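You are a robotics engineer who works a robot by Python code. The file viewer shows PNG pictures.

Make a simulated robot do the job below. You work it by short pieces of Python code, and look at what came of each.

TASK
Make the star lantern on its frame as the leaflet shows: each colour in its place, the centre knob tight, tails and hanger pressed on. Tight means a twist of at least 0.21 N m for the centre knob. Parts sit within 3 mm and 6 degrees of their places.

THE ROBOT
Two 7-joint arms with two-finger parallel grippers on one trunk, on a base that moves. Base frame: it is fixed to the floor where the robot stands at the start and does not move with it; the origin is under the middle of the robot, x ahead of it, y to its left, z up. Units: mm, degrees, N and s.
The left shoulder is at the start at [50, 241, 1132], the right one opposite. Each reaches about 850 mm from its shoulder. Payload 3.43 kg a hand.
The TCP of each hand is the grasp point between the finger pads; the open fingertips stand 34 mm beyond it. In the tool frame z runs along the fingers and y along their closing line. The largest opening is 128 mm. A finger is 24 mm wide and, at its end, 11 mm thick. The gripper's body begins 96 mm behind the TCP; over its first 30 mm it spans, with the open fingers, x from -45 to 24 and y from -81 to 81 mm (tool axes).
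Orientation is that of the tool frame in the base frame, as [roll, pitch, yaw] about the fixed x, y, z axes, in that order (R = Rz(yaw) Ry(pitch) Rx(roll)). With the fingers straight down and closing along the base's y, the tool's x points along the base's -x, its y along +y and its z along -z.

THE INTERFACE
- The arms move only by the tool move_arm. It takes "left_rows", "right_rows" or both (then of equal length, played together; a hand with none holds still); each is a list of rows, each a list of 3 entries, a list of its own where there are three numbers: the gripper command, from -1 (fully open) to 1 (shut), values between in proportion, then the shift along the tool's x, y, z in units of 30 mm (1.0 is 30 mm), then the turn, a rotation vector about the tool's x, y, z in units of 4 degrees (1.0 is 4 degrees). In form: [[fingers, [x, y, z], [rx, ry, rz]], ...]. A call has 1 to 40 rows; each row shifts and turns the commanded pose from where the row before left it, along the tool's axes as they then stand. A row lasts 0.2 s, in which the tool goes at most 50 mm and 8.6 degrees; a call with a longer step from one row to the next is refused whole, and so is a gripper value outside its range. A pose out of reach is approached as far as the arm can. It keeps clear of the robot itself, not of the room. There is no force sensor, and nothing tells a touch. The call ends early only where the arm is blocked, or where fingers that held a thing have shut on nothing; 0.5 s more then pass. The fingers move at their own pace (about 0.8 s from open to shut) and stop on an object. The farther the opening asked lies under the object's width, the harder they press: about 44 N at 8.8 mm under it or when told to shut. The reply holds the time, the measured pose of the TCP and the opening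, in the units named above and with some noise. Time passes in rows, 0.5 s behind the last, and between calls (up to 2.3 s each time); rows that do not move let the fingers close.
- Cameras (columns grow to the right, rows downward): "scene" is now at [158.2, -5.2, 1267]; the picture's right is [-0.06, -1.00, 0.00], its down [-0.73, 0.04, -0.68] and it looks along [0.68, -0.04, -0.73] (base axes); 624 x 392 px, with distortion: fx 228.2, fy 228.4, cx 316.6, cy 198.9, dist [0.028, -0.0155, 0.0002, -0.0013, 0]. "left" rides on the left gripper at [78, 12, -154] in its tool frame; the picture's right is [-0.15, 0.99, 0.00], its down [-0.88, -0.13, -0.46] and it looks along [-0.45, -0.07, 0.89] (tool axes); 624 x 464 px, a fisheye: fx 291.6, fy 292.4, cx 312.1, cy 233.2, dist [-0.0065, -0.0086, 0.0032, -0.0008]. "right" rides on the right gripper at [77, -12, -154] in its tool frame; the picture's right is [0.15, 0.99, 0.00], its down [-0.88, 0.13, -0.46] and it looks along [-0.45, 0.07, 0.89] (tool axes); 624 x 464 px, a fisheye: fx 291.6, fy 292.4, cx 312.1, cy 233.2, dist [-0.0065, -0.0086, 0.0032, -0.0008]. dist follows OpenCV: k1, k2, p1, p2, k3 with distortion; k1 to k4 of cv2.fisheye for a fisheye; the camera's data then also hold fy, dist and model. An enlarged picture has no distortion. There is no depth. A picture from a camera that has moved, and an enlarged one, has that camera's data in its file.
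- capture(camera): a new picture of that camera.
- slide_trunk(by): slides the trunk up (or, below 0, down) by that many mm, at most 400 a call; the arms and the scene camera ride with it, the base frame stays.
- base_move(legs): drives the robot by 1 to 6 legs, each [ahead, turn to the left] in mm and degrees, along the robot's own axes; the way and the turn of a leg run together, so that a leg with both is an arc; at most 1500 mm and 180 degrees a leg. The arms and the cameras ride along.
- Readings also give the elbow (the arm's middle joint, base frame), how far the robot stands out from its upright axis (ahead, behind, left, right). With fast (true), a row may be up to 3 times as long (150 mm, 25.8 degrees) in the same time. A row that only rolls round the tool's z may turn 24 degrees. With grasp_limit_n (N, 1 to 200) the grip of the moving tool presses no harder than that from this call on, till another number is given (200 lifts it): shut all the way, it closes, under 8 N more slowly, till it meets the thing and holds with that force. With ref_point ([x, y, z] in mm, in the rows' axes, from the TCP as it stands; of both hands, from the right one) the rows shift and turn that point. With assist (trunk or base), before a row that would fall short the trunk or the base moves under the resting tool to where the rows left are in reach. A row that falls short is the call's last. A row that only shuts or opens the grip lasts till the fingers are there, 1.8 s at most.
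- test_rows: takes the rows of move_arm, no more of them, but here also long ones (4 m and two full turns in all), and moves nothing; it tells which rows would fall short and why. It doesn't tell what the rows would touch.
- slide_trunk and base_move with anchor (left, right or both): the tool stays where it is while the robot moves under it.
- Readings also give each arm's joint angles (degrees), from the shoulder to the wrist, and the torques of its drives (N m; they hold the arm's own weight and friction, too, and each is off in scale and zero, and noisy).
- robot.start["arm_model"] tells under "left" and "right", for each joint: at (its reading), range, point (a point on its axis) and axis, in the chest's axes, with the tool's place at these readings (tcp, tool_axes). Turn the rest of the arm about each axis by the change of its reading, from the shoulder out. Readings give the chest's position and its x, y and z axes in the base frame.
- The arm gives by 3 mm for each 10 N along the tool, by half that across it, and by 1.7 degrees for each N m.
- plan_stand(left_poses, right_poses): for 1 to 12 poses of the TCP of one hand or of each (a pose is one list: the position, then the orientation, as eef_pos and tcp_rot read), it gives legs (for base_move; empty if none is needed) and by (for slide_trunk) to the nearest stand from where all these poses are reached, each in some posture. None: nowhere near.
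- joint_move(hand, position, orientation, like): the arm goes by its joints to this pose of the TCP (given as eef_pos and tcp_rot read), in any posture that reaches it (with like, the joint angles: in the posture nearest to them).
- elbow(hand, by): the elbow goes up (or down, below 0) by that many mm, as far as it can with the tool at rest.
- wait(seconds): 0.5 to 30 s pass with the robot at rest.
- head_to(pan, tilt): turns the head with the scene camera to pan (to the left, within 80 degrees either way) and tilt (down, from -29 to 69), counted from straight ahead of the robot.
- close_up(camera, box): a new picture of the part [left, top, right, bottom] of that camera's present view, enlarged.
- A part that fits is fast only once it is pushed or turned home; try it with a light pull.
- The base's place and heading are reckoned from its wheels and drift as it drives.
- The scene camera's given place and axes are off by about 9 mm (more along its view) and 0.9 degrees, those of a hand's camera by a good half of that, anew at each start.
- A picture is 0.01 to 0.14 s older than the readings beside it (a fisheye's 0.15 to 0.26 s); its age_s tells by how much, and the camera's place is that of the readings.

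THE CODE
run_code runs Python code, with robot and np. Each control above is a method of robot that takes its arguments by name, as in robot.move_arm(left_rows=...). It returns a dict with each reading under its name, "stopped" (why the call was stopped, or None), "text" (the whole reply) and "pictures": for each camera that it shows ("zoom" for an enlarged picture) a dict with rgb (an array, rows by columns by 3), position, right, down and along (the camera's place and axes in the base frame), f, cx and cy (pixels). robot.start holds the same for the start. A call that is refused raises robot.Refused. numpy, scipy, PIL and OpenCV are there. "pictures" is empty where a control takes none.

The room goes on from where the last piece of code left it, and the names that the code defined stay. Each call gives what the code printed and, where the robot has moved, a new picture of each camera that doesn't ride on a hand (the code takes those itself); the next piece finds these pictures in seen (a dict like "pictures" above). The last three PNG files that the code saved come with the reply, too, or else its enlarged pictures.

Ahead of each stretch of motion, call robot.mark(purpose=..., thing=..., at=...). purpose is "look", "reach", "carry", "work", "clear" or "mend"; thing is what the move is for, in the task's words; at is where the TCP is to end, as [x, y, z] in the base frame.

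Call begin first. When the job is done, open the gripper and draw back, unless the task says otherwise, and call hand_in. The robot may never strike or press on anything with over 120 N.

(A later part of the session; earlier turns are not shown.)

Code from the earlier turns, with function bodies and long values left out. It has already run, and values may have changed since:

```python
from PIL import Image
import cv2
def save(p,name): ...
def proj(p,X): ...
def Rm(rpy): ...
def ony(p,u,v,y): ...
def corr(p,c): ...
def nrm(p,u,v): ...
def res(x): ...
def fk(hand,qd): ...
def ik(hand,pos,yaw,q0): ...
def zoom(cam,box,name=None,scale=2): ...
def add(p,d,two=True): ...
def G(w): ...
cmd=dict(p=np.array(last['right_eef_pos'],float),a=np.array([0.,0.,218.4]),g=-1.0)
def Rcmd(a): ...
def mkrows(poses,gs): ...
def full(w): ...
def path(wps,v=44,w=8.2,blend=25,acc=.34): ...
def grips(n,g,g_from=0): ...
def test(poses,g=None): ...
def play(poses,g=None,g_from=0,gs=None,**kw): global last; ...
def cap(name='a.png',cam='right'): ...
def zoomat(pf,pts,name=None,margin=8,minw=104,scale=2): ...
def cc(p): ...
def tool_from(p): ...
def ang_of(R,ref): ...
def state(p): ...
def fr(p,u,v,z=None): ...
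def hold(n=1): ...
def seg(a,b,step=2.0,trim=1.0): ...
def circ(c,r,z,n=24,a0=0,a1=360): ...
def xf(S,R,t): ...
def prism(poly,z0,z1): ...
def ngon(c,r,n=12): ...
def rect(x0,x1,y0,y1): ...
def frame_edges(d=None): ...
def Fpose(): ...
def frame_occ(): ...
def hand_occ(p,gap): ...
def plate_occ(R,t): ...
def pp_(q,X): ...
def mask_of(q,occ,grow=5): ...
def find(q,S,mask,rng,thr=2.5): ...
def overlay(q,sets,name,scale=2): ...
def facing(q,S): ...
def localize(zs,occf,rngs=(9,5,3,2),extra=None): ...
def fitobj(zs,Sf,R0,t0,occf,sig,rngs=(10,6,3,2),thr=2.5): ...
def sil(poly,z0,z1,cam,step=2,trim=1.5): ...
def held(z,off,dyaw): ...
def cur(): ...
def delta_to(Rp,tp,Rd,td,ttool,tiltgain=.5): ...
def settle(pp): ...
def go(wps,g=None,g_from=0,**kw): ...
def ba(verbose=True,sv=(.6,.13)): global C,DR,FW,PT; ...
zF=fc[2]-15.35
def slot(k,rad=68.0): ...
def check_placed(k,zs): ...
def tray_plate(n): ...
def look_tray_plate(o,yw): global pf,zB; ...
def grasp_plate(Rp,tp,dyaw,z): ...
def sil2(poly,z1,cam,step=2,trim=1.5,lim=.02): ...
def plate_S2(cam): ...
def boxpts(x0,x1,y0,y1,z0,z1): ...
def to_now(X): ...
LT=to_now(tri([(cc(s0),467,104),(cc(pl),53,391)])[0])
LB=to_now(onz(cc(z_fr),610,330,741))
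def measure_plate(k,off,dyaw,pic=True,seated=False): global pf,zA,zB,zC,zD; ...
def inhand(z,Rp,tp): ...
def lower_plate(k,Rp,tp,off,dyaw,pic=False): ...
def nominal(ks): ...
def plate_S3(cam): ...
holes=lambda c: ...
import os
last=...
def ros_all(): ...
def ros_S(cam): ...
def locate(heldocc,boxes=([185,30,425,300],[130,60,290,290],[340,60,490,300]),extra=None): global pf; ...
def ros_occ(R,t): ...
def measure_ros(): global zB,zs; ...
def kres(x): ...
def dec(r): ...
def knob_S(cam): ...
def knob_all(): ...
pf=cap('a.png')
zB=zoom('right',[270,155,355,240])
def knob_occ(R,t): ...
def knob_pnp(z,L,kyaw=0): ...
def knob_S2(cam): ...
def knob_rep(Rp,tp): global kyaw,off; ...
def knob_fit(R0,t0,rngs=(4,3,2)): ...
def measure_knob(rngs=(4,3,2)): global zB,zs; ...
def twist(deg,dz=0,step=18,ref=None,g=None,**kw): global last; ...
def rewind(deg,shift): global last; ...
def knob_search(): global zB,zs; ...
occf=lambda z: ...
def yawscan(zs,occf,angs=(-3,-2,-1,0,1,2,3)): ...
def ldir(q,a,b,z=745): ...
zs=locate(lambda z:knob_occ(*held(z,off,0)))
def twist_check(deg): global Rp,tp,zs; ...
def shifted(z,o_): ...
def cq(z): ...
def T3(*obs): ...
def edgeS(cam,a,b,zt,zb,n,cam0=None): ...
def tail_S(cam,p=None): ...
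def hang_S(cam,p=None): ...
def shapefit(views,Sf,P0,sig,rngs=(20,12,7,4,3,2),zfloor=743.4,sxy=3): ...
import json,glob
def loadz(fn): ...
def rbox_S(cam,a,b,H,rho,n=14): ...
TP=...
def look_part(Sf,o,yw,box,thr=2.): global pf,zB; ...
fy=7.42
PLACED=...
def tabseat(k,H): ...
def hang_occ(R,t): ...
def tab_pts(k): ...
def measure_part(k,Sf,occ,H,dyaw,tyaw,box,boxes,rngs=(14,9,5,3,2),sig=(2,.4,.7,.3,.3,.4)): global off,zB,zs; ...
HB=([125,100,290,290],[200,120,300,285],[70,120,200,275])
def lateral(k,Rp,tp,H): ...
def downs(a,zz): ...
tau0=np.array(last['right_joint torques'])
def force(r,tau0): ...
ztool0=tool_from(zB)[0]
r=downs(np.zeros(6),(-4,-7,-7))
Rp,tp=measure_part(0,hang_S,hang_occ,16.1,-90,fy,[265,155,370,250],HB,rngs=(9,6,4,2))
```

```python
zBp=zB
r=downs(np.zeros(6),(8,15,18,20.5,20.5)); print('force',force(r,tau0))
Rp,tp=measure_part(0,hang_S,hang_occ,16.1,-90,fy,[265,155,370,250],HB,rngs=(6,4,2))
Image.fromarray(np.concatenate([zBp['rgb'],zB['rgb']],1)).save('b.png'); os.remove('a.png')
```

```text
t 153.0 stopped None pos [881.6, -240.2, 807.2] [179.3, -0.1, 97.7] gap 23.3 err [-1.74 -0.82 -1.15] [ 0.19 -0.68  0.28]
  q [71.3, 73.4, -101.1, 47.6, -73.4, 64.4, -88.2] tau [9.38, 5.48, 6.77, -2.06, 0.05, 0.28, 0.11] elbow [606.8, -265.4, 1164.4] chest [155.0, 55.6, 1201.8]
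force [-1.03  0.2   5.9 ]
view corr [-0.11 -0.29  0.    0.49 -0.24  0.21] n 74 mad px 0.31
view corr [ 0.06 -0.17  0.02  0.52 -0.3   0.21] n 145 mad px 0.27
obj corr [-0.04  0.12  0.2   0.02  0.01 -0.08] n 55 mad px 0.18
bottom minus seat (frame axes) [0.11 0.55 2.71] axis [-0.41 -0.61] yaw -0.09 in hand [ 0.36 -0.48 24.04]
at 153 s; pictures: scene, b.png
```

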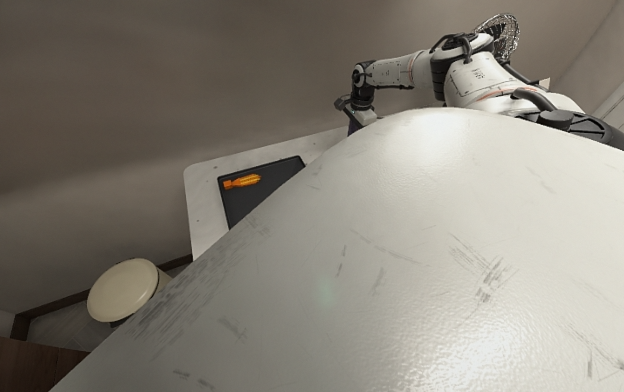

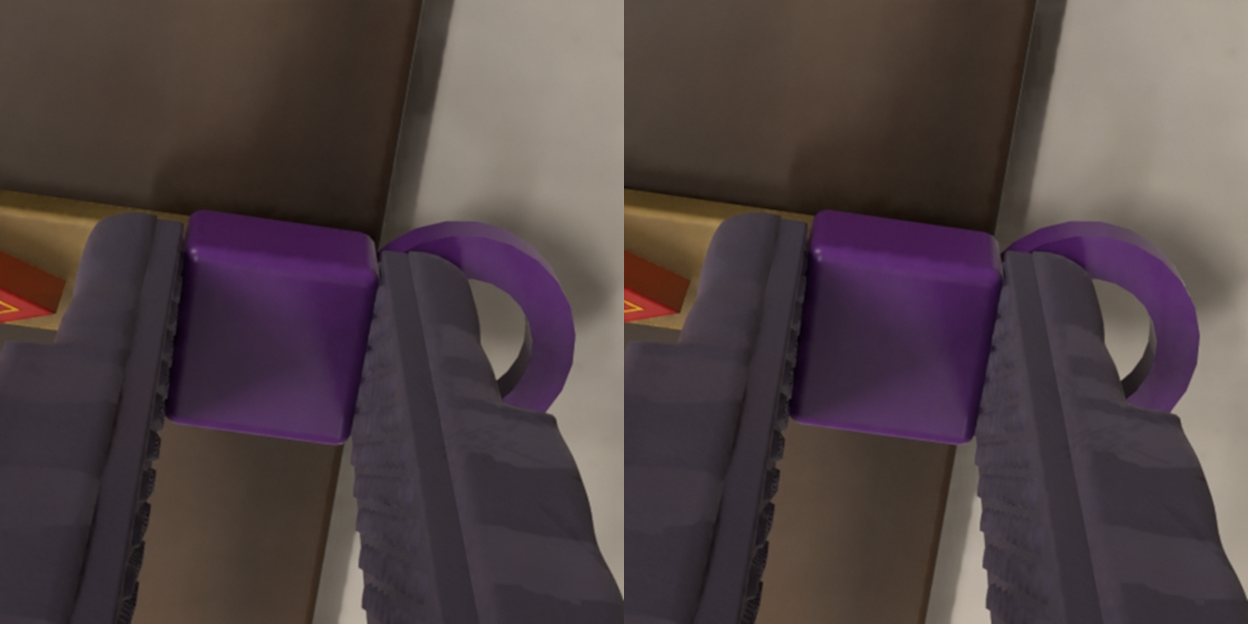

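```python
PLACED+=hang_occ(Rm([0,0,fy]),tabseat(0,16.1))
c=cur(); a=np.array([0,0,-1,0,0,0.])
r=play(np.array([c+3.5*a,c+6*a]))
robot.mark(purpose='clear',thing='hanger',at=[*cmd['p'][:2],845])
r=play(hold(),G(28.5))
o1=np.array([673.3,98.2,758.75]); y1=98.2
if r['right_finger_gap']>26:
    robot.mark(purpose='reach',thing='first tail',at=[*o1[:2],782])
    go([[*cmd['p'][:2],850,cmd['a'][2]],[*o1[:2],840,y1],[*o1[:2],808,y1]],G(42),2)
    Rp,tp=look_part(tail_S,o1,y1,[270,40,370,225])
```

```text
t 153.7 stopped None pos [882.3, -238.8, 803.0] [179.8, -0.1, 97.9] gap 23.3 err [-1.04  0.58  0.65] [ 0.13 -0.18  0.48]
  q [70.4, 72.1, -100.9, 45.5, -72.4, 64.8, -89.2] tau [7.21, 4.8, 5.73, -1.66, 0.07, 0.52, 0.04] elbow [609.0, -260.9, 1160.2] chest [154.6, 55.9, 1202.0]
t 154.4 stopped None pos [881.1, -239.0, 802.7] [179.9, -0.1, 97.2] gap 28.2 err [-2.24  0.38  0.35] [ 0.11 -0.09 -0.22]
  q [70.5, 72.4, -101.0, 46.1, -72.7, 64.6, -88.4] tau [7.44, 4.36, 5.78, -1.37, 0.17, 0.06, 0.02] elbow [607.9, -261.5, 1161.8] chest [153.7, 54.8, 1202.4]
t 157.7 stopped None pos [673.1, 96.9, 809.8] [-180.0, 0.1, 98.2] gap 41.9 err [-0.2 -1.3  1.8] [-0.1  -0.01  0.  ]
  q [80.6, 55.8, -106.4, 102.3, -101.0, 67.8, -10.2] tau [10.53, 0.72, 8.12, 0.88, 0.02, 0.08, 0.05] elbow [642.6, -177.9, 1163.9] chest [154.7, 54.9, 1200.1]
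obj corr [-0.72 -0.2   0.83 -0.   -0.    0.27] n 164 mad px 0.22
[672.58  98.   759.58] [-0.    0.   98.47]
tool [673.45  97.14 809.97  -0.12  -0.04  98.21] minus cmd [ 0.15 -1.06  1.97 -0.12 -0.04  0.01]
at 158 s; pictures: scene, a.png, b.png
```

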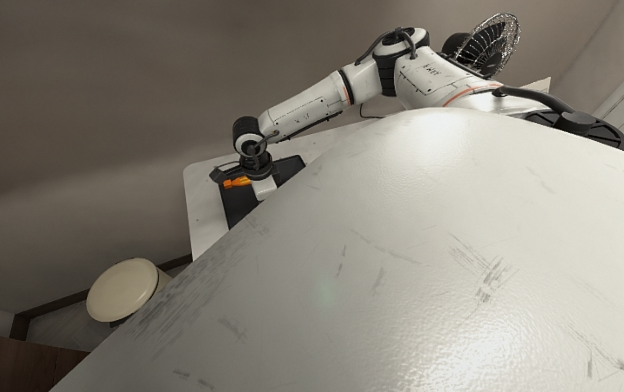

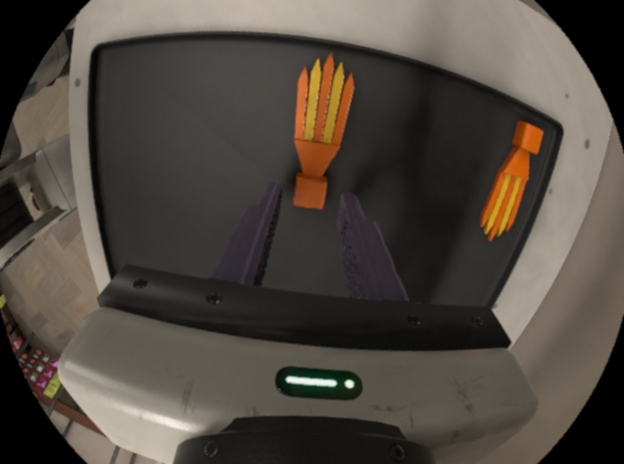

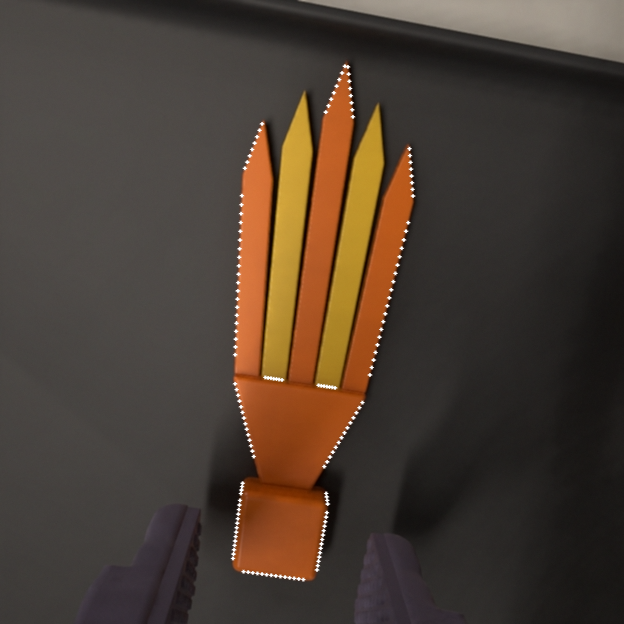

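```python
m=state(zB)[0]; d=np.r_[tp+[0,0,22.8]-m[:3],0,0,98.4-m[5]]; print(d)
play(path([cur()+d],v=20,acc=.5),G(38)); r=play(hold(),1.0)
Ht=TP['H']; off=np.array([0,0,23.]); t=tabseat(2,Ht)+[0,0,23]
wps=[[*cmd['p'][:2],832,cmd['a'][2]],[*t[:2],838,fy+180],[*t[:2],t[2]+17,fy+180]]
tx=robot.test_rows(right_rows=(lambda pp:mkrows(pp,[1.]*len(pp)))(path(wps+[[*t[:2],t[2]-10,fy+180]],v=40,blend=20)))['text']; print(tx)
def tail_occ(R,t): return [prism(rect(-12,12,-12,12),-15.4,0)@R.T+t,prism(np.array([[12,-7],[40,-18],[87,-21],[112,-5],[112,5],[87,21],[40,18],[12,7.]]),-15.4,-8.8)@R.T+t]
TB1=([120,130,290,290],[200,180,400,300],[340,150,460,300])
if 20<r['right_finger_gap']<26 and tx.startswith('every'):
    robot.mark(purpose='carry',thing='first tail',at=t.tolist())
    go(wps,v=40,blend=20)
    Rp,tp=measure_part(2,tail_S,tail_occ,Ht,0,fy+180,[270,40,370,240],TB1,sig=(2,.4,1.2,.3,.6,.4))
```

```text
tool [673.45  97.14 809.97  -0.12  -0.04  98.21] minus cmd [ 0.15 -1.06  1.97 -0.12 -0.04  0.01]
[ -0.87   0.86 -27.6    0.     0.     0.19]
t 158.8 stopped None pos [672.0, 96.8, 780.7] [-180.0, 0.1, 98.2] gap 38.3 err [-0.43 -2.26  0.3 ] [-0.1  -0.01 -0.19]
  q [77.3, 54.0, -107.2, 99.5, -103.0, 64.6, -10.1] tau [10.81, 2.37, 7.86, 0.97, 0.02, 0.07, 0.02] elbow [642.4, -169.9, 1148.9] chest [154.7, 54.9, 1200.1]
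t 159.5 stopped None pos [671.3, 97.2, 781.9] [-180.0, 0.1, 98.2] gap 23.0 err [-1.13 -1.86  1.5 ] [-0.1  -0.01 -0.19]
  q [77.4, 54.1, -107.1, 99.6, -102.9, 64.8, -10.1] tau [10.56, 1.28, 7.72, 0.86, -0.02, 0.06, 0.03] elbow [642.4, -169.9, 1148.9] chest [154.7, 54.9, 1200.1]
every row is in reach
t 163.0 stopped None pos [570.2, -182.4, 819.1] [-179.7, -0.2, -172.8] gap 23.0 err [-2.1  -0.67  1.6 ] [-0.32  0.16 -0.22]
  q [75.0, 113.7, -115.4, 132.7, -114.5, 58.1, -123.8] tau [-1.04, 2.17, 5.98, 1.94, 0.0, 0.11, 0.02] elbow [441.2, -396.0, 1223.6] chest [155.1, 55.6, 1201.0]
view corr [-0.17  0.45 -0.04 -0.1   0.01 -0.05] n 86 mad px 0.27
view corr [-0.41  0.22  0.15 -0.15  0.02 -0.05] n 126 mad px 0.24
obj corr [-0.5  -0.24  0.54 -0.05 -0.06 -0.03] n 114 mad px 0.14
bottom minus seat (frame axes) [-1.18 -0.79 19.44] axis [-0.23  0.3 ] yaw -0.39 in hand [ 0.53 -0.18 22.46]
at 163 s; pictures: scene, a.png, b.png
```

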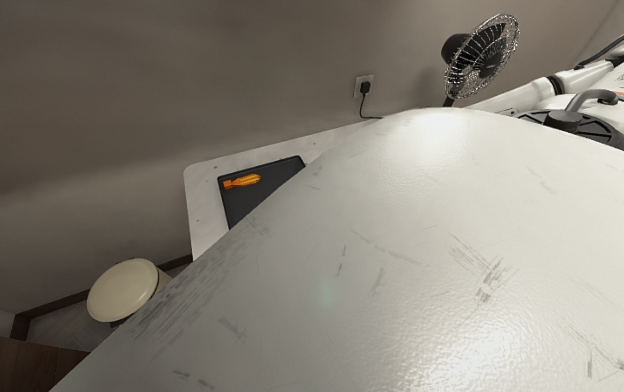

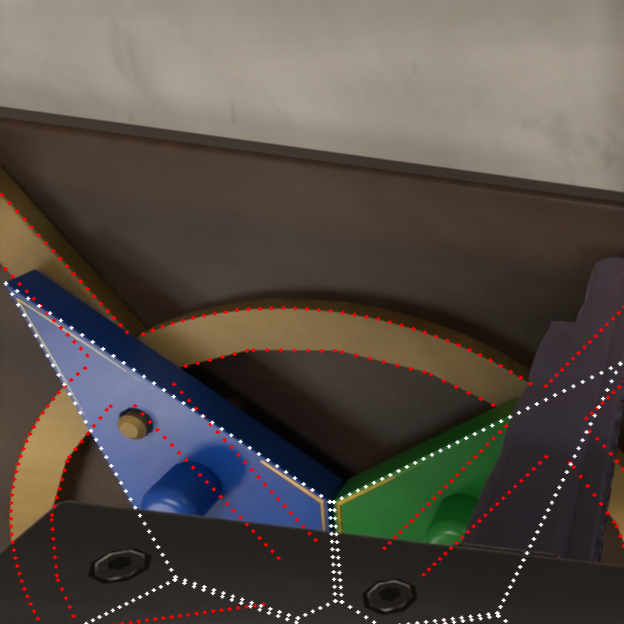

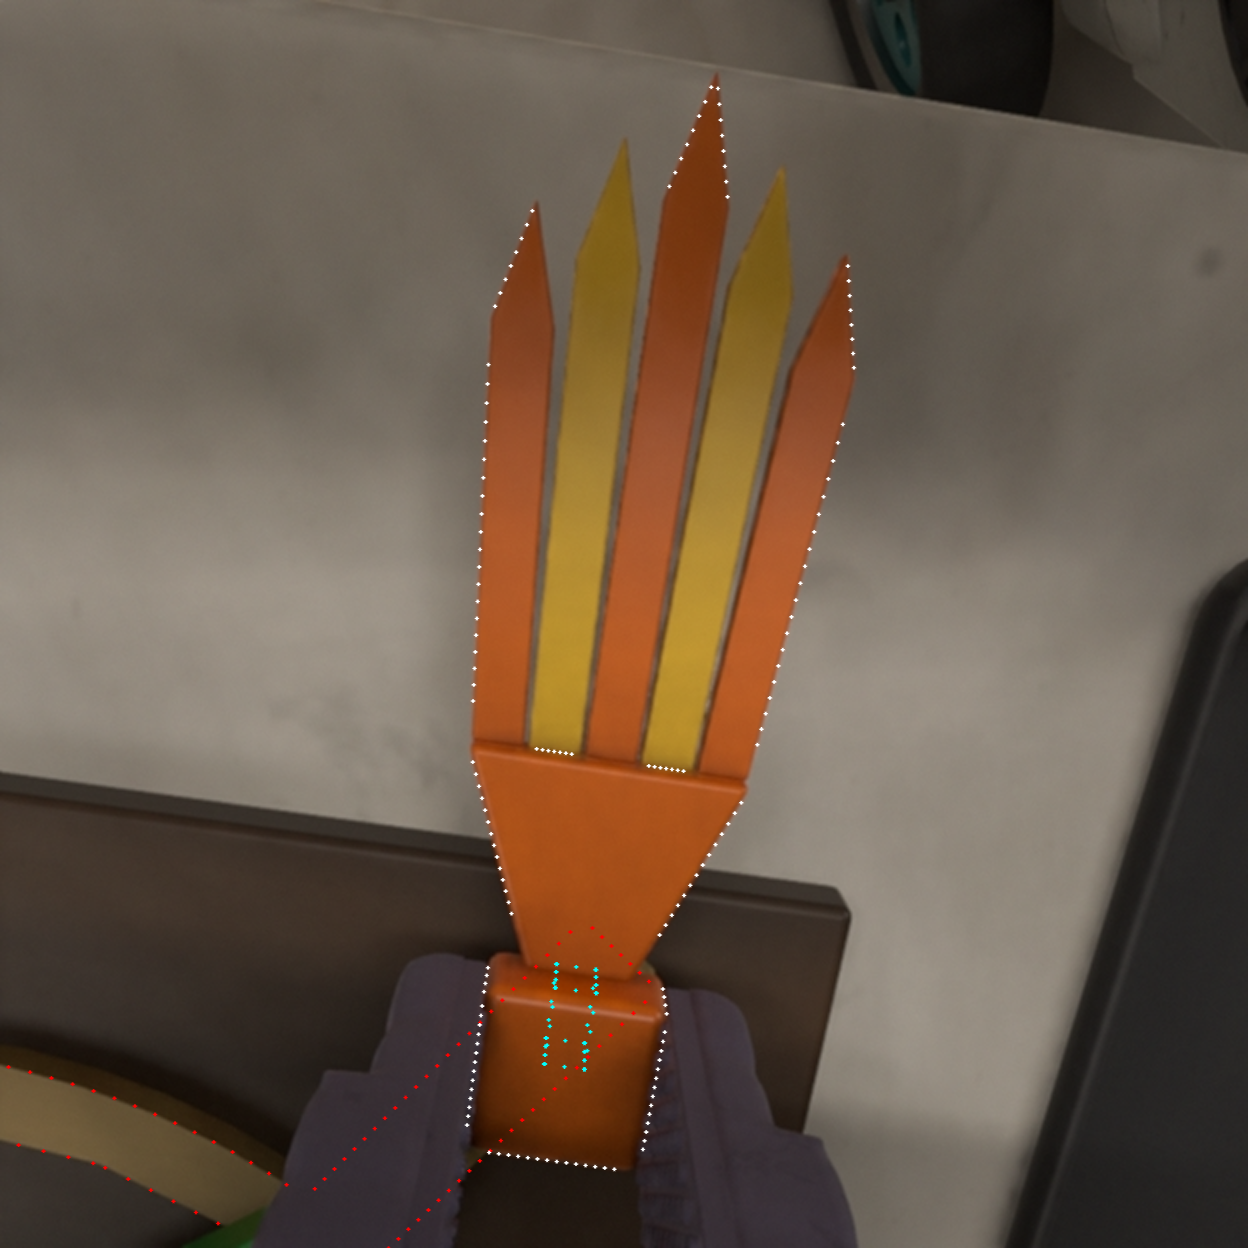

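```python
def mt(k=2,dyaw=0,boxes=TB1,box=[270,40,370,240]):
    global Rp,tp
    Rp,tp=measure_part(k,tail_S,tail_occ,Ht,dyaw,fy+180,box,boxes,rngs=(7,4,2),sig=(2,.4,1.2,.3,.6,.4))
    Image.open('b.png').resize((624,624)).save('b.png'); return np.linalg.norm(lateral(k,Rp,tp,Ht)),tp[2]-Ht-zF
downs(lateral(2,Rp,tp,Ht)+[0,0,0,0,0,.3],(-4,-5.8,-5.8)); e,hh=mt(); tau0=np.array(last['right_joint torques'])
if e<1.0:
    r=downs(.8*lateral(2,Rp,tp,Ht),(-1.5,-4.5,6-hh,6-hh)); print('force',force(r,tau0)); e,hh=mt()
```

```text
t 163.7 stopped None pos [570.5, -181.2, 810.9] [179.8, 0.1, -172.3] gap 23.0 err [-2.87 -0.41 -0.8 ] [ 0.21 -0.07 -0.02]
  q [74.7, 112.8, -116.6, 132.0, -115.4, 56.4, -123.6] tau [-1.57, 3.09, 6.02, 1.58, 0.01, 0.04, 0.0] elbow [450.2, -395.4, 1217.8] chest [155.2, 55.6, 1201.0]
view corr [-0.11  0.76 -0.18 -0.13 -0.02 -0.09] n 75 mad px 0.24
view corr [-0.11  0.56 -0.21 -0.18 -0.02 -0.08] n 109 mad px 0.24
obj corr [-0.02 -0.02  0.07 -0.03 -0.12 -0.03] n 114 mad px 0.14
bottom minus seat (frame axes) [-0.69  1.23 13.15] axis [-0.52 -0.13] yaw 0.14 in hand [ 0.56 -0.2  22.39]
at 164 s; pictures: scene, a.png, b.png
```

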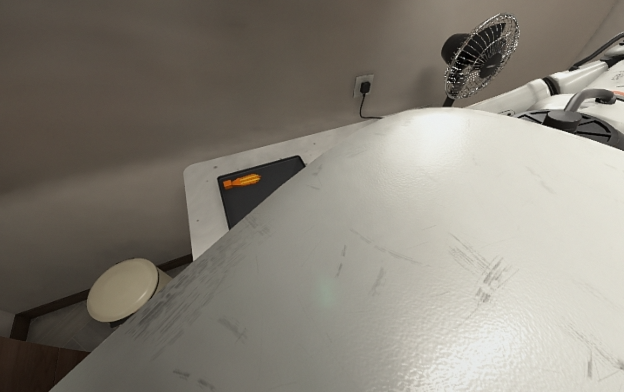

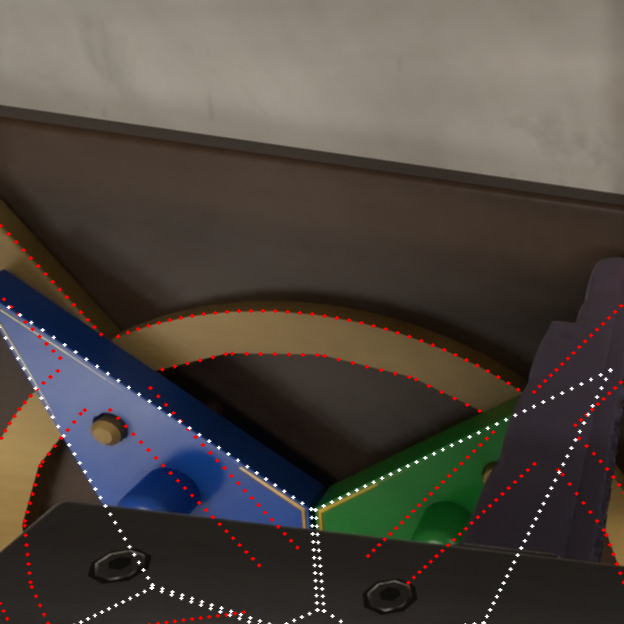

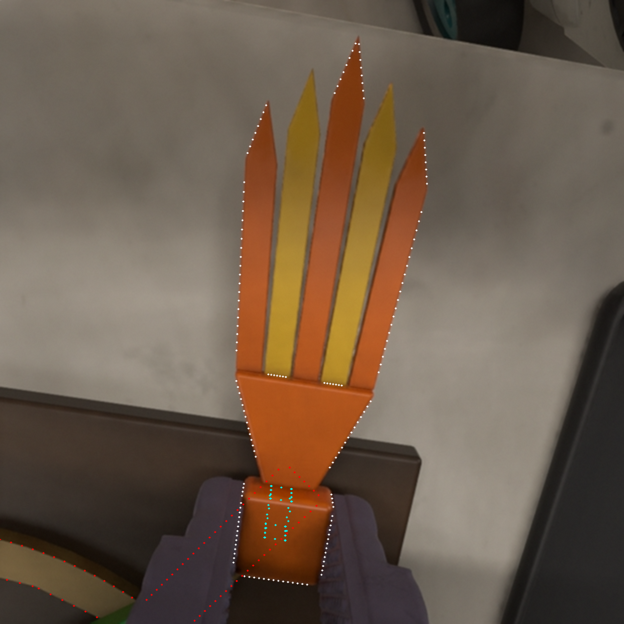

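```python
r=downs(.85*lateral(2,Rp,tp,Ht),(-1,-3.5,6-hh,6-hh)); print('force',force(r,tau0)); e,hh=mt(); os.remove('a.png')
```

```text
t 164.7 stopped None pos [570.7, -182.4, 804.0] [179.8, 0.1, -172.3] gap 23.0 err [-3.38 -0.64 -0.55] [ 0.21 -0.07 -0.02]
  q [74.3, 111.9, -117.6, 131.0, -116.2, 55.0, -123.1] tau [-1.64, 2.34, 5.89, 1.31, 0.0, -0.01, 0.03] elbow [452.9, -392.4, 1217.5] chest [155.2, 55.6, 1201.0]
force [ 0.25  0.28 -2.09]
view corr [-0.18  0.52 -0.37 -0.14 -0.07 -0.07] n 66 mad px 0.26
view corr [-0.06  0.39 -0.84 -0.2  -0.04 -0.03] n 98 mad px 0.24
obj corr [-0.   -0.01  0.02 -0.03 -0.14 -0.04] n 114 mad px 0.15
bottom minus seat (frame axes) [-0.42  0.14  6.23] axis [-0.58 -0.22] yaw 0.07 in hand [ 0.56 -0.22 22.37]
at 165 s; pictures: scene, b.png
```

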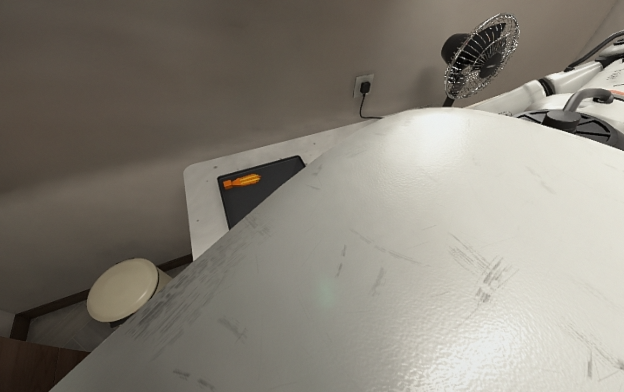

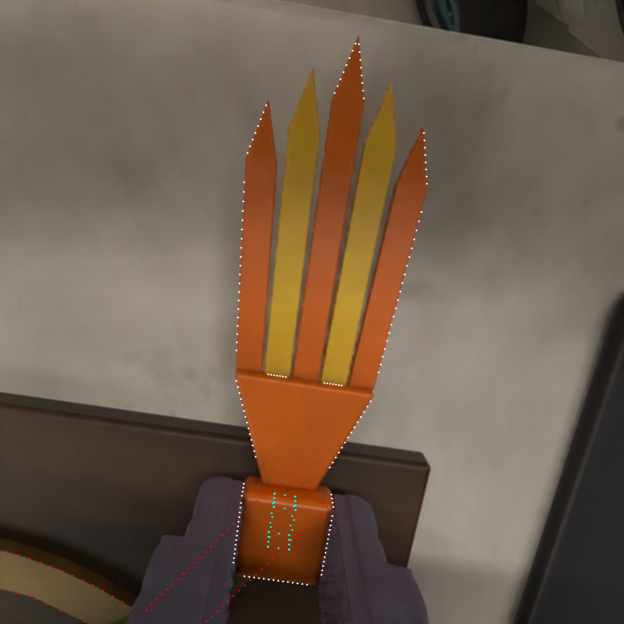

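```python
robot.mark(purpose='work',thing='first tail',at=(tabseat(2,Ht)+[0,0,22.4]).tolist())
r=downs(np.zeros(6),(-4,-8,-12,-15.5,-17,-17)); print('force',force(r,tau0)); e,hh=mt(); print(tool_from(zB)[0])
zP=zoom('right',[215,170,345,290],'a.png',1)
```

```text
t 166.0 stopped None pos [572.3, -182.2, 801.4] [-179.9, 0.2, -172.4] gap 23.0 err [-1.78 -0.44 13.85] [-0.07 -0.21 -0.12]
  q [73.8, 110.6, -118.2, 130.1, -116.9, 54.2, -122.1] tau [-3.88, -0.48, 0.84, 0.16, 0.13, -1.35, 0.0] elbow [459.0, -391.8, 1217.1] chest [152.6, 56.7, 1201.2]
force [  1.47   4.97 -33.33]
view corr [-0.12  0.26 -0.09 -0.11 -0.02 -0.  ] n 62 mad px 0.23
view corr [-0.23  0.14  0.01 -0.14 -0.03  0.01] n 92 mad px 0.23
obj corr [-0.04 -0.02  0.07 -0.04 -0.14 -0.03] n 114 mad px 0.13
bottom minus seat (frame axes) [-0.83  0.26  1.98] axis [-0.48  0.12] yaw 0.02 in hand [ 0.6  -0.23 22.3 ]
[ 571.74 -181.21  801.78]
at 166 s; pictures: scene, b.png, a.png
```

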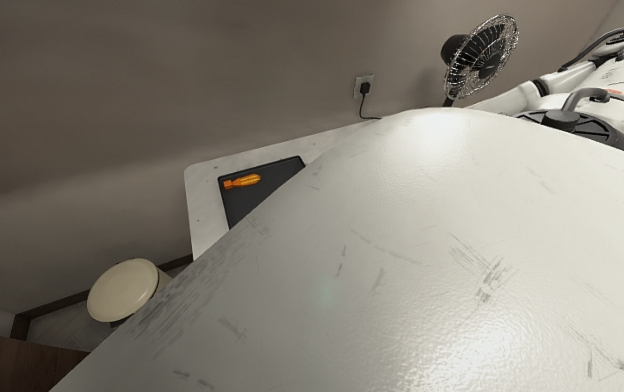

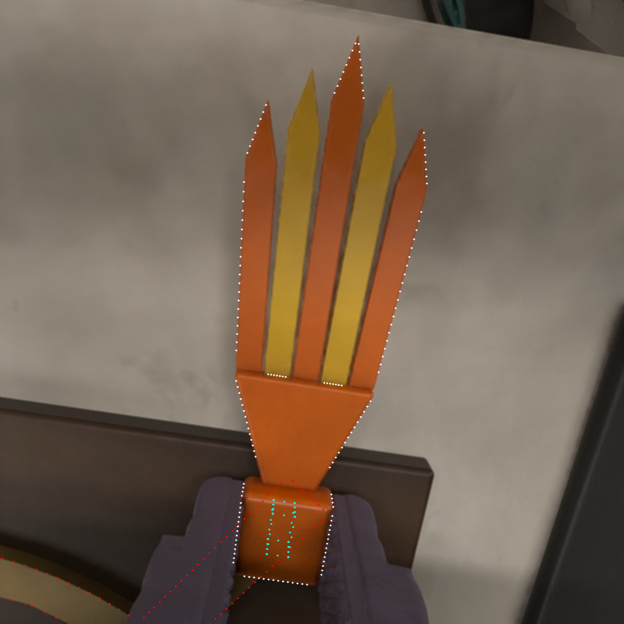

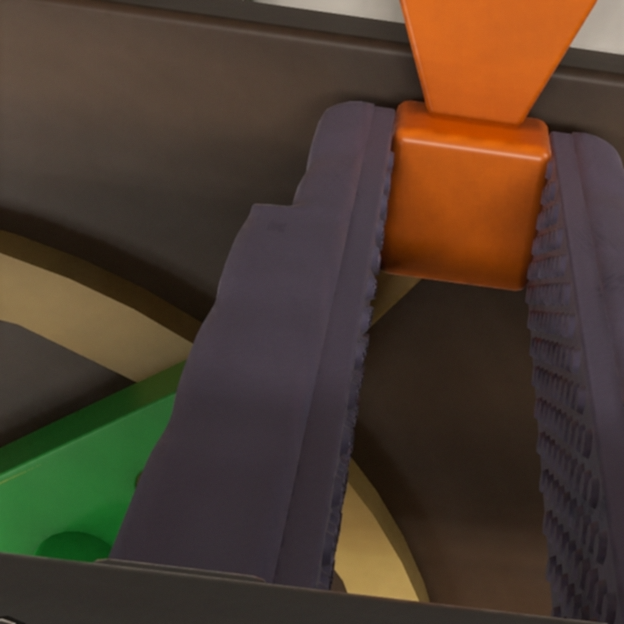

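```python
r=downs(np.zeros(6),(-3,-5.5,-5.5)); print('force',force(r,tau0)); e,hh=mt(); print(tool_from(zB)[0])
zP2=zoom('right',[215,170,345,290]); Image.fromarray(np.concatenate([zP['rgb'],zP2['rgb']],1)).save('a.png'); os.remove('b.png')
```

```text
t 166.7 stopped None pos [571.8, -182.8, 798.5] [-179.7, 0.5, -172.4] gap 22.8 err [-2.28 -1.04 16.45] [-0.23 -0.54 -0.12]
  q [73.6, 110.1, -118.6, 130.0, -117.8, 53.7, -121.3] tau [-5.16, -1.94, -0.8, -1.15, 0.26, -1.95, -0.07] elbow [459.3, -390.2, 1218.7] chest [152.1, 55.9, 1201.6]
force [  2.29   6.95 -47.35]
view corr [-0.08  0.67 -0.4  -0.23 -0.05 -0.13] n 62 mad px 0.26
view corr [ 0.3   1.06 -1.48 -0.19  0.01 -0.04] n 92 mad px 0.23
obj corr [-0.4  -0.05  1.47  0.   -0.44 -0.06] n 128 mad px 0.05
bottom minus seat (frame axes) [-0.85  0.04  1.94] axis [-1.26  0.28] yaw 0.02 in hand [ 0.98 -0.24 20.83]
[ 571.76 -181.25  800.27]
at 167 s; pictures: scene, a.png
```

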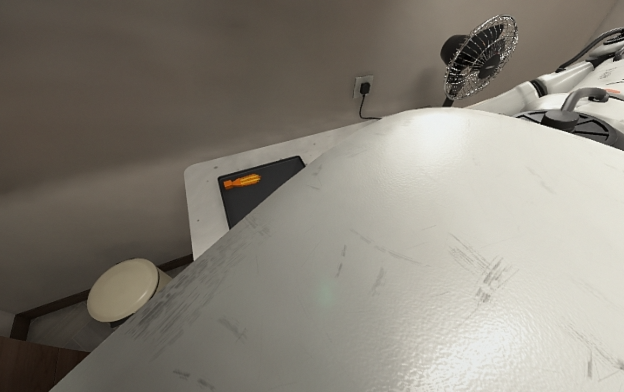

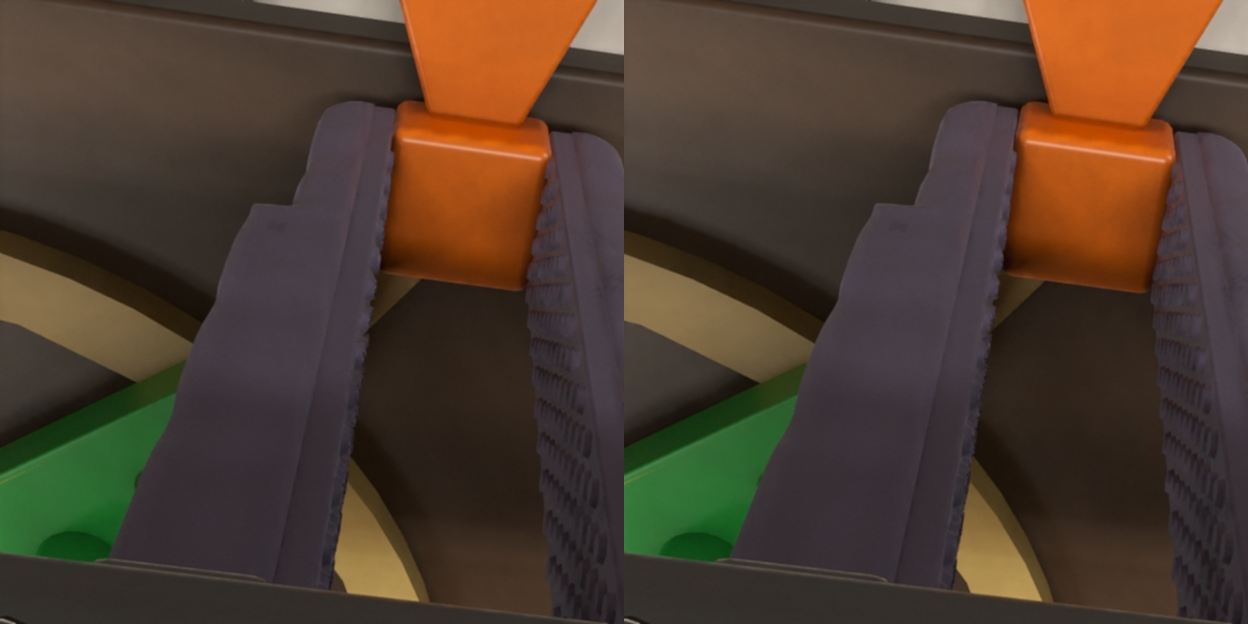

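```python
r=downs(np.zeros(6),(9,16,19.5,22,22)); print('force',force(r,tau0)); e,hh=mt(); print(tool_from(zB)[0])
zP3=zoom('right',[215,170,345,290]); Image.fromarray(np.concatenate([zP2['rgb'],zP3['rgb']],1)).save('a.png'); os.remove('b.png')
```

```text
t 167.8 stopped None pos [572.2, -181.4, 804.1] [179.6, -0.2, -172.5] gap 22.8 err [-1.88  0.36  0.05] [ 0.37  0.25 -0.22]
  q [74.5, 111.9, -117.7, 130.7, -115.5, 55.0, -123.7] tau [-0.19, 2.71, 6.69, 2.49, 0.13, -0.15, 0.01] elbow [451.4, -393.2, 1219.7] chest [154.7, 54.4, 1200.8]
force [-0.13  1.05  4.13]
view corr [ 1.63 -1.06  0.01  0.09  0.14 -0.1 ] n 63 mad px 0.24
view corr [ 0.25 -1.79  1.87  0.03  0.14 -0.24] n 92 mad px 0.25
obj corr [-0.05 -0.    1.1   0.01 -0.3  -0.07] n 128 mad px 0.09
bottom minus seat (frame axes) [-2.12  0.11  5.18] axis [-0.09 -0.4 ] yaw 0.32 in hand [ 1.03 -0.23 19.73]
[ 571.23 -181.77  802.41]
at 168 s; pictures: scene, a.png
```

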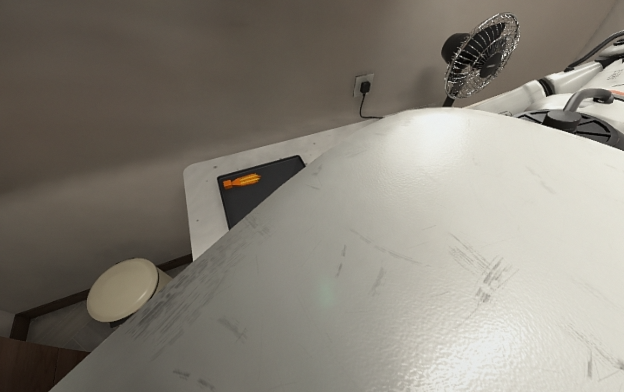

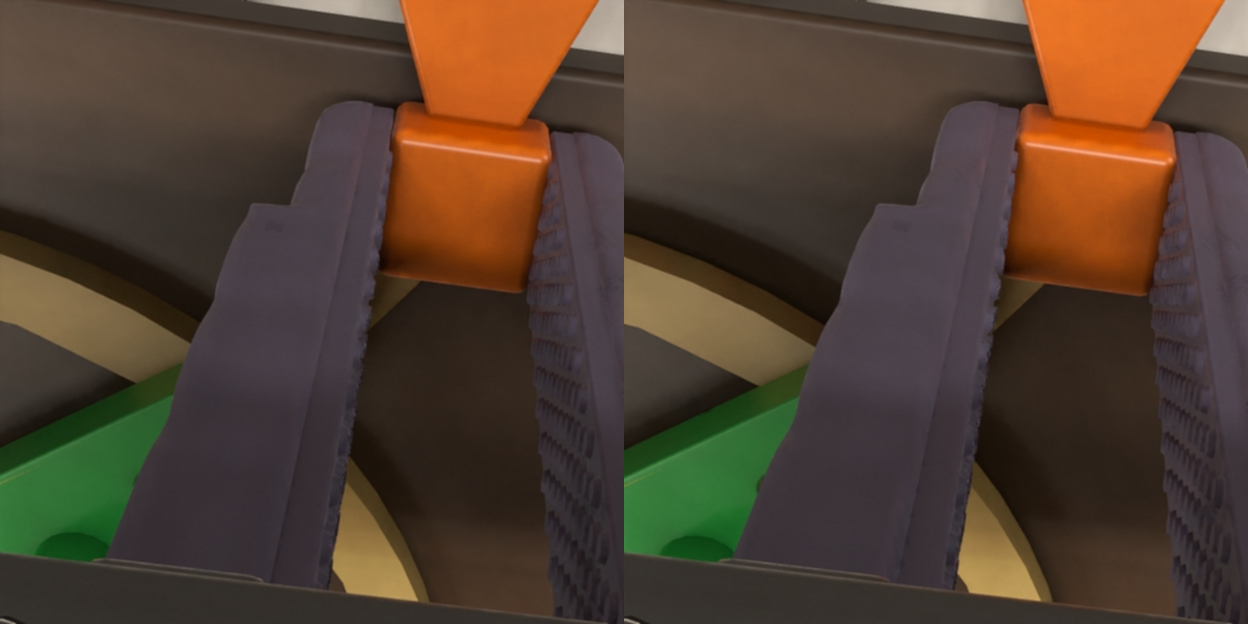

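```python
fs=sorted(glob.glob('pics/*zoom.json'))
prev=[loadz(f) for f in fs[-16:] if tuple(json.load(open(f))['position'])==tuple(zP2['position'])]
def flow(a,b):
    A=cv2.cvtColor(a['rgb'],cv2.COLOR_RGB2GRAY);B=cv2.cvtColor(b['rgb'],cv2.COLOR_RGB2GRAY); return np.stack([A,B,B],-1)
Image.fromarray(np.concatenate([flow(prev[0],zs[0]),flow(prev[2],zs[2])],1)).resize((1872,936)).save('a.png')
```

```text
at 168 s; pictures: a.png
```

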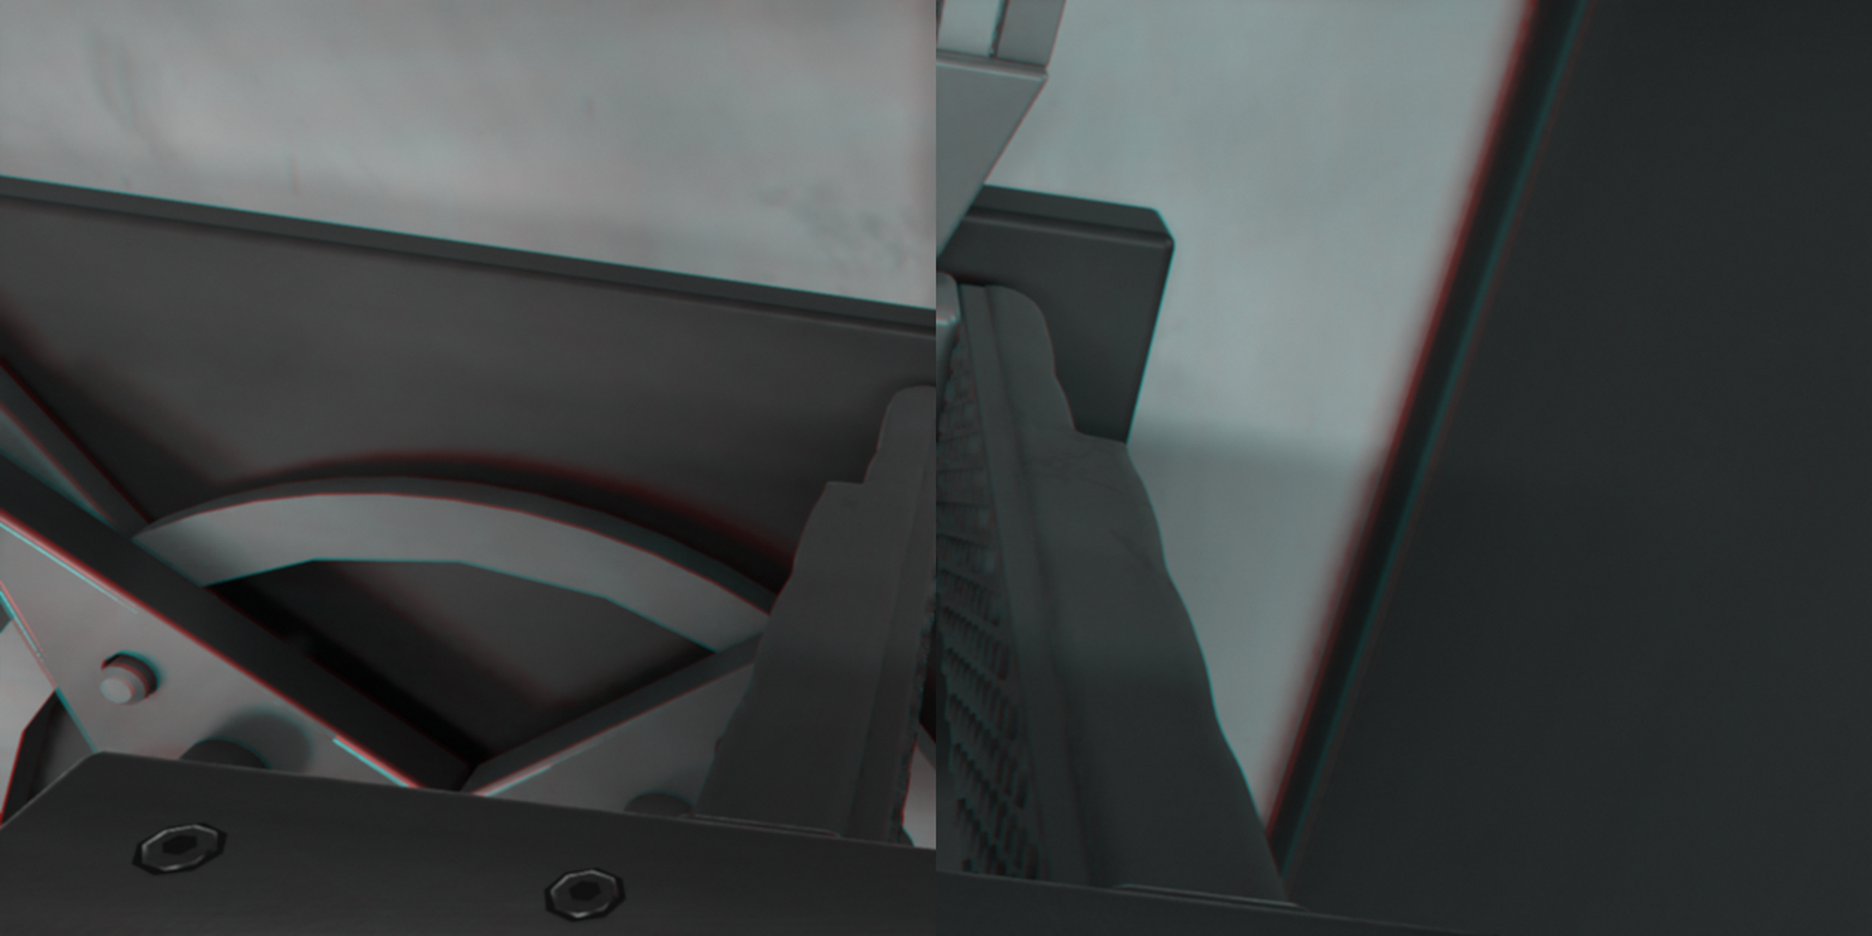

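```python
PLACED+=tail_occ(Rm([0,0,fy+180]),tabseat(2,16))
c=cur(); a=np.array([0,0,-1,0,0,0.])
r=play(np.array([c+3.5*a,c+6.2*a]))
robot.mark(purpose='clear',thing='first tail',at=[*cmd['p'][:2],840])
r=play(hold(),G(38))
o2=np.array([846.7,213.8,759.2]); y2=-82.27
wps=[[cmd['p'][0]+2,cmd['p'][1]+1,838,cmd['a'][2]],[*o2[:2],908,y2+180]]
test(path(wps+[[*o2[:2],879,y2+180]]))
```

```text
t 168.5 stopped None pos [571.6, -181.9, 799.7] [-179.8, 0.4, -172.4] gap 22.8 err [-2.48 -0.14  1.85] [-0.14 -0.42 -0.12]
  q [74.3, 110.8, -118.8, 130.6, -117.9, 54.3, -121.5] tau [-1.01, 3.44, 6.44, 1.8, 0.27, -0.03, -0.14] elbow [457.3, -392.9, 1214.5] chest [154.2, 54.8, 1201.0]
t 169.2 stopped None pos [570.5, -182.8, 798.6] [-179.9, 0.0, -172.5] gap 37.7 err [-3.58 -1.04  0.75] [-0.1  -0.01 -0.22]
  q [74.2, 110.6, -118.8, 130.4, -117.2, 54.2, -121.9] tau [-1.2, 2.29, 6.37, 1.33, 0.09, 0.03, 0.01] elbow [457.1, -391.2, 1217.2] chest [154.4, 54.7, 1200.9]
15 every row is in reach
at 169 s; pictures: scene
```

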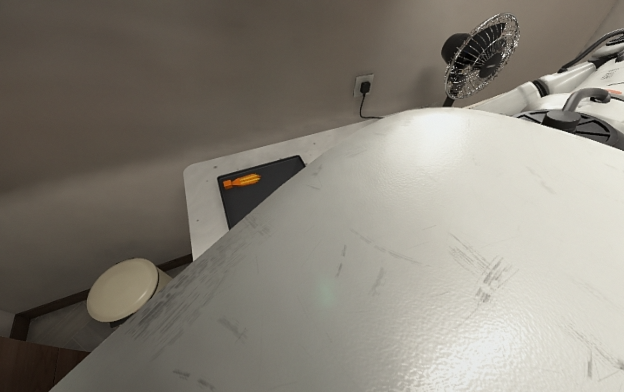

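```python
robot.mark(purpose='reach',thing='second tail',at=[*o2[:2],782])
play(path(wps),G(42),3)
r=robot.slide_trunk(by=-100); last=r; cmd['p'][2]-=100
print(r['stopped'],r['time'],r['right_eef_pos'],r['right_tcp_rot'],r['chest position'],r['right_joint angles'],cmd['p'])
Rp,tp=look_part(tail_S,o2,y2,[265,160,355,300])
```

```text
t 172.5 stopped None pos [843.9, 212.3, 910.8] [-179.6, 0.1, 97.7] gap 41.6 err [-2.8 -1.5  2.8] [-0.15  0.38 -0.03]
  q [86.8, 23.5, -96.9, 35.0, -84.8, 83.2, -47.8] tau [17.85, 0.19, 5.21, -0.72, -0.01, -0.04, 0.06] elbow [639.6, -2.9, 1180.6] chest [154.3, 55.4, 1199.8]
None 174.2 [843.9, 211.7, 811.5] [-179.9, 0.0, 97.6] [154.1, 55.1, 1104.4] [86.7, 23.8, -97.9, 35.7, -84.2, 82.3, -47.5] [846.7 213.8 808. ]
obj corr [ 0.66 -2.1   0.38 -0.01 -0.    0.02] n 162 mad px 0.12
[847.36 211.7  759.58] [  0.    -0.01 -82.25]
tool [845.11 210.36 811.71  -0.07   0.2   97.67] minus cmd [-1.59 -3.44  3.71 -0.07  0.2  -0.06]
at 174 s; pictures: scene, a.png, b.png
```

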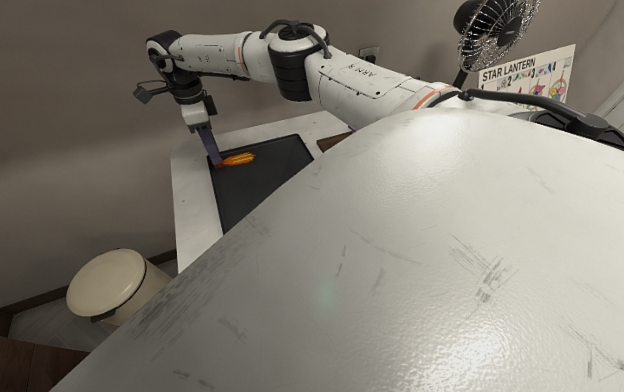

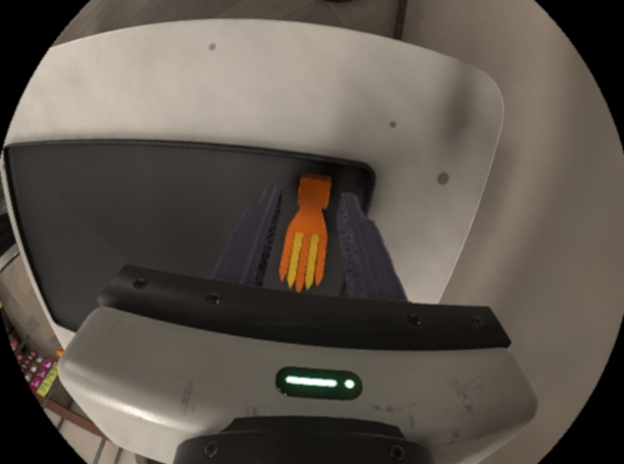

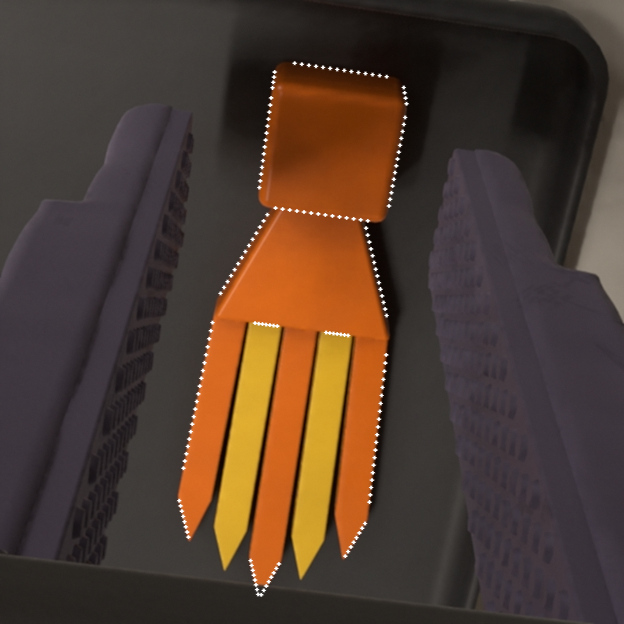

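```python
m=state(zB)[0]; d=np.r_[tp+[0,0,23.2]-m[:3],0,0,97.75-m[5]]; print(d)
play(path([cur()+d],v=20,acc=.5),G(38)); r=play(hold(),1.0)
off=np.array([0,0,23.]); t=tabseat(3,Ht)+[0,0,23]
wps=[[*cmd['p'][:2],850,cmd['a'][2]],[*t[:2],868,fy],[*t[:2],t[2]+16,fy]]
tx=robot.test_rows(right_rows=(lambda pp:mkrows(pp,[1.]*len(pp)))(path(wps+[[*t[:2],t[2]-15,fy]],v=42,blend=20)))['text']; print(tx)
print(path(wps,v=42,blend=20)[:,[0,1,2,5]])
```

```text
tool [845.11 210.36 811.71  -0.07   0.2   97.67] minus cmd [-1.59 -3.44  3.71 -0.07  0.2  -0.06]
[  2.25   1.33 -28.93   0.     0.     0.08]
t 175.2 stopped None pos [847.6, 212.8, 780.2] [-179.8, -0.1, 97.7] gap 37.7 err [-1.35 -2.33  1.13] [ 0.07  0.21 -0.11]
  q [83.4, 20.7, -97.7, 29.4, -84.1, 79.8, -50.7] tau [17.02, 1.23, 4.99, -0.49, -0.08, -0.04, 0.03] elbow [633.4, 7.7, 1067.6] chest [154.4, 55.4, 1104.1]
t 175.7 stopped None pos [846.4, 213.7, 779.2] [-179.8, -0.1, 97.7] gap 23.0 err [-2.55 -1.43  0.13] [ 0.07  0.21 -0.11]
  q [83.4, 20.5, -97.7, 28.8, -84.0, 79.9, -51.1] tau [16.98, 0.05, 4.96, -0.67, 0.04, 0.11, 0.05] elbow [630.8, 10.4, 1068.3] chest [154.4, 55.3, 1104.1]
every row is in reach
[[ 848.95  215.13  793.03   97.81]
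 [ 848.95  215.13  820.95   97.81]
 [ 839.68  193.38  847.89   94.48]
 [ 823.69  155.84  851.81   88.73]
 [ 807.6   118.09  852.96   82.95]
 [ 791.51   80.33  854.11   77.17]
 [ 775.43   42.58  855.26   71.38]
 [ 759.34    4.82  856.41   65.6 ]
 [ 743.25  -32.93  857.57   59.82]
 [ 727.17  -70.69  858.72   54.04]
 [ 711.08 -108.44  859.87   48.25]
 [ 694.99 -146.19  861.02   42.47]
 [ 678.91 -183.95  862.17   36.69]
 [ 662.82 -221.7   863.32   30.91]
 [ 646.73 -259.46  864.47   25.13]
 [ 630.65 -297.21  865.63   19.34]
 [ 614.56 -334.97  866.34   13.56]
 [ 599.15 -371.14  857.1     8.02]
 [ 597.48 -375.06  830.46    7.42]
 [ 597.48 -375.06  816.5     7.42]]
at 176 s; pictures: scene
```

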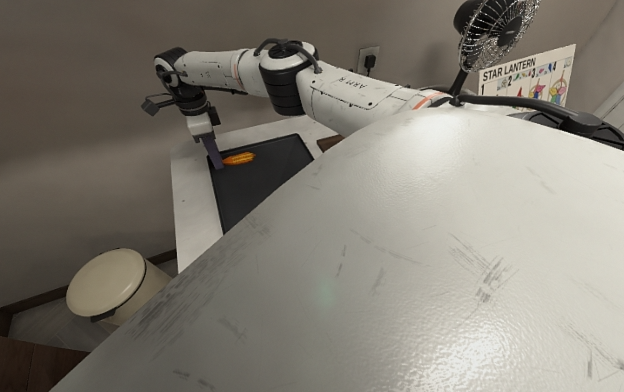

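```python
s2=seen['scene']; s2['cam']='scene'; print('leaflet corner in scene',proj(cc(s2),LT))
t_=np.array([*t[:2],798.]); B=xf(boxpts(-24,24,-72,72,-96,-145),Rm([180,0,fy]),t_)[:,:3]
up=(LT-LB)/np.linalg.norm(LT-LB); side=np.array([np.sin(np.radians(12)),-np.cos(np.radians(12)),0]); side-=up*(side@up); side/=np.linalg.norm(side)
Lp=np.array([LB+up*a+side*b for a in np.arange(0,300,3) for b in np.arange(0,60,3)]); cl=np.min(np.linalg.norm(B[:,None]-Lp[None],axis=2)); print('clearance',cl)
TB2=([300,0,500,190],[280,60,420,200],[380,40,520,260])
if cl>12:
    robot.mark(purpose='carry',thing='second tail',at=t.tolist())
    go(wps,v=42,blend=20)
    Rp,tp=measure_part(3,tail_S,tail_occ,Ht,180,fy+180,[265,160,355,295],TB2,sig=(2,.4,1.2,.3,.6,.4)); save(pf,'c.png')
```

```text
leaflet corner in scene [478.64  71.62]
clearance 16.943394674923923
t 180.2 stopped None pos [594.0, -379.0, 819.7] [-179.8, 0.1, 7.4] gap 22.7 err [-3.48 -3.94  3.2 ] [ 0.19  0.12 -0.02]
  q [101.1, 142.2, -99.4, 111.6, -98.9, 90.9, 1.2] tau [-5.77, -2.77, 8.5, 0.64, 0.07, 0.05, 0.0] elbow [294.9, -403.9, 1050.6] chest [155.9, 54.6, 1101.6]
view corr [-0.12  1.25 -2.96 -0.02 -0.17  0.22] n 64 mad px 0.37
view corr [-0.11  1.5  -3.58 -0.02 -0.15  0.2 ] n 135 mad px 0.2
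obj corr [-0.06  0.88  1.01 -0.01  0.37  0.13] n 70 mad px 0.28
bottom minus seat (frame axes) [-3.75 -1.83 22.88] axis [ 0.61 -0.3 ] yaw -0.31 in hand [ 0.04 -0.88 22.  ]
at 180 s; pictures: scene, a.png, b.png, c.png
```

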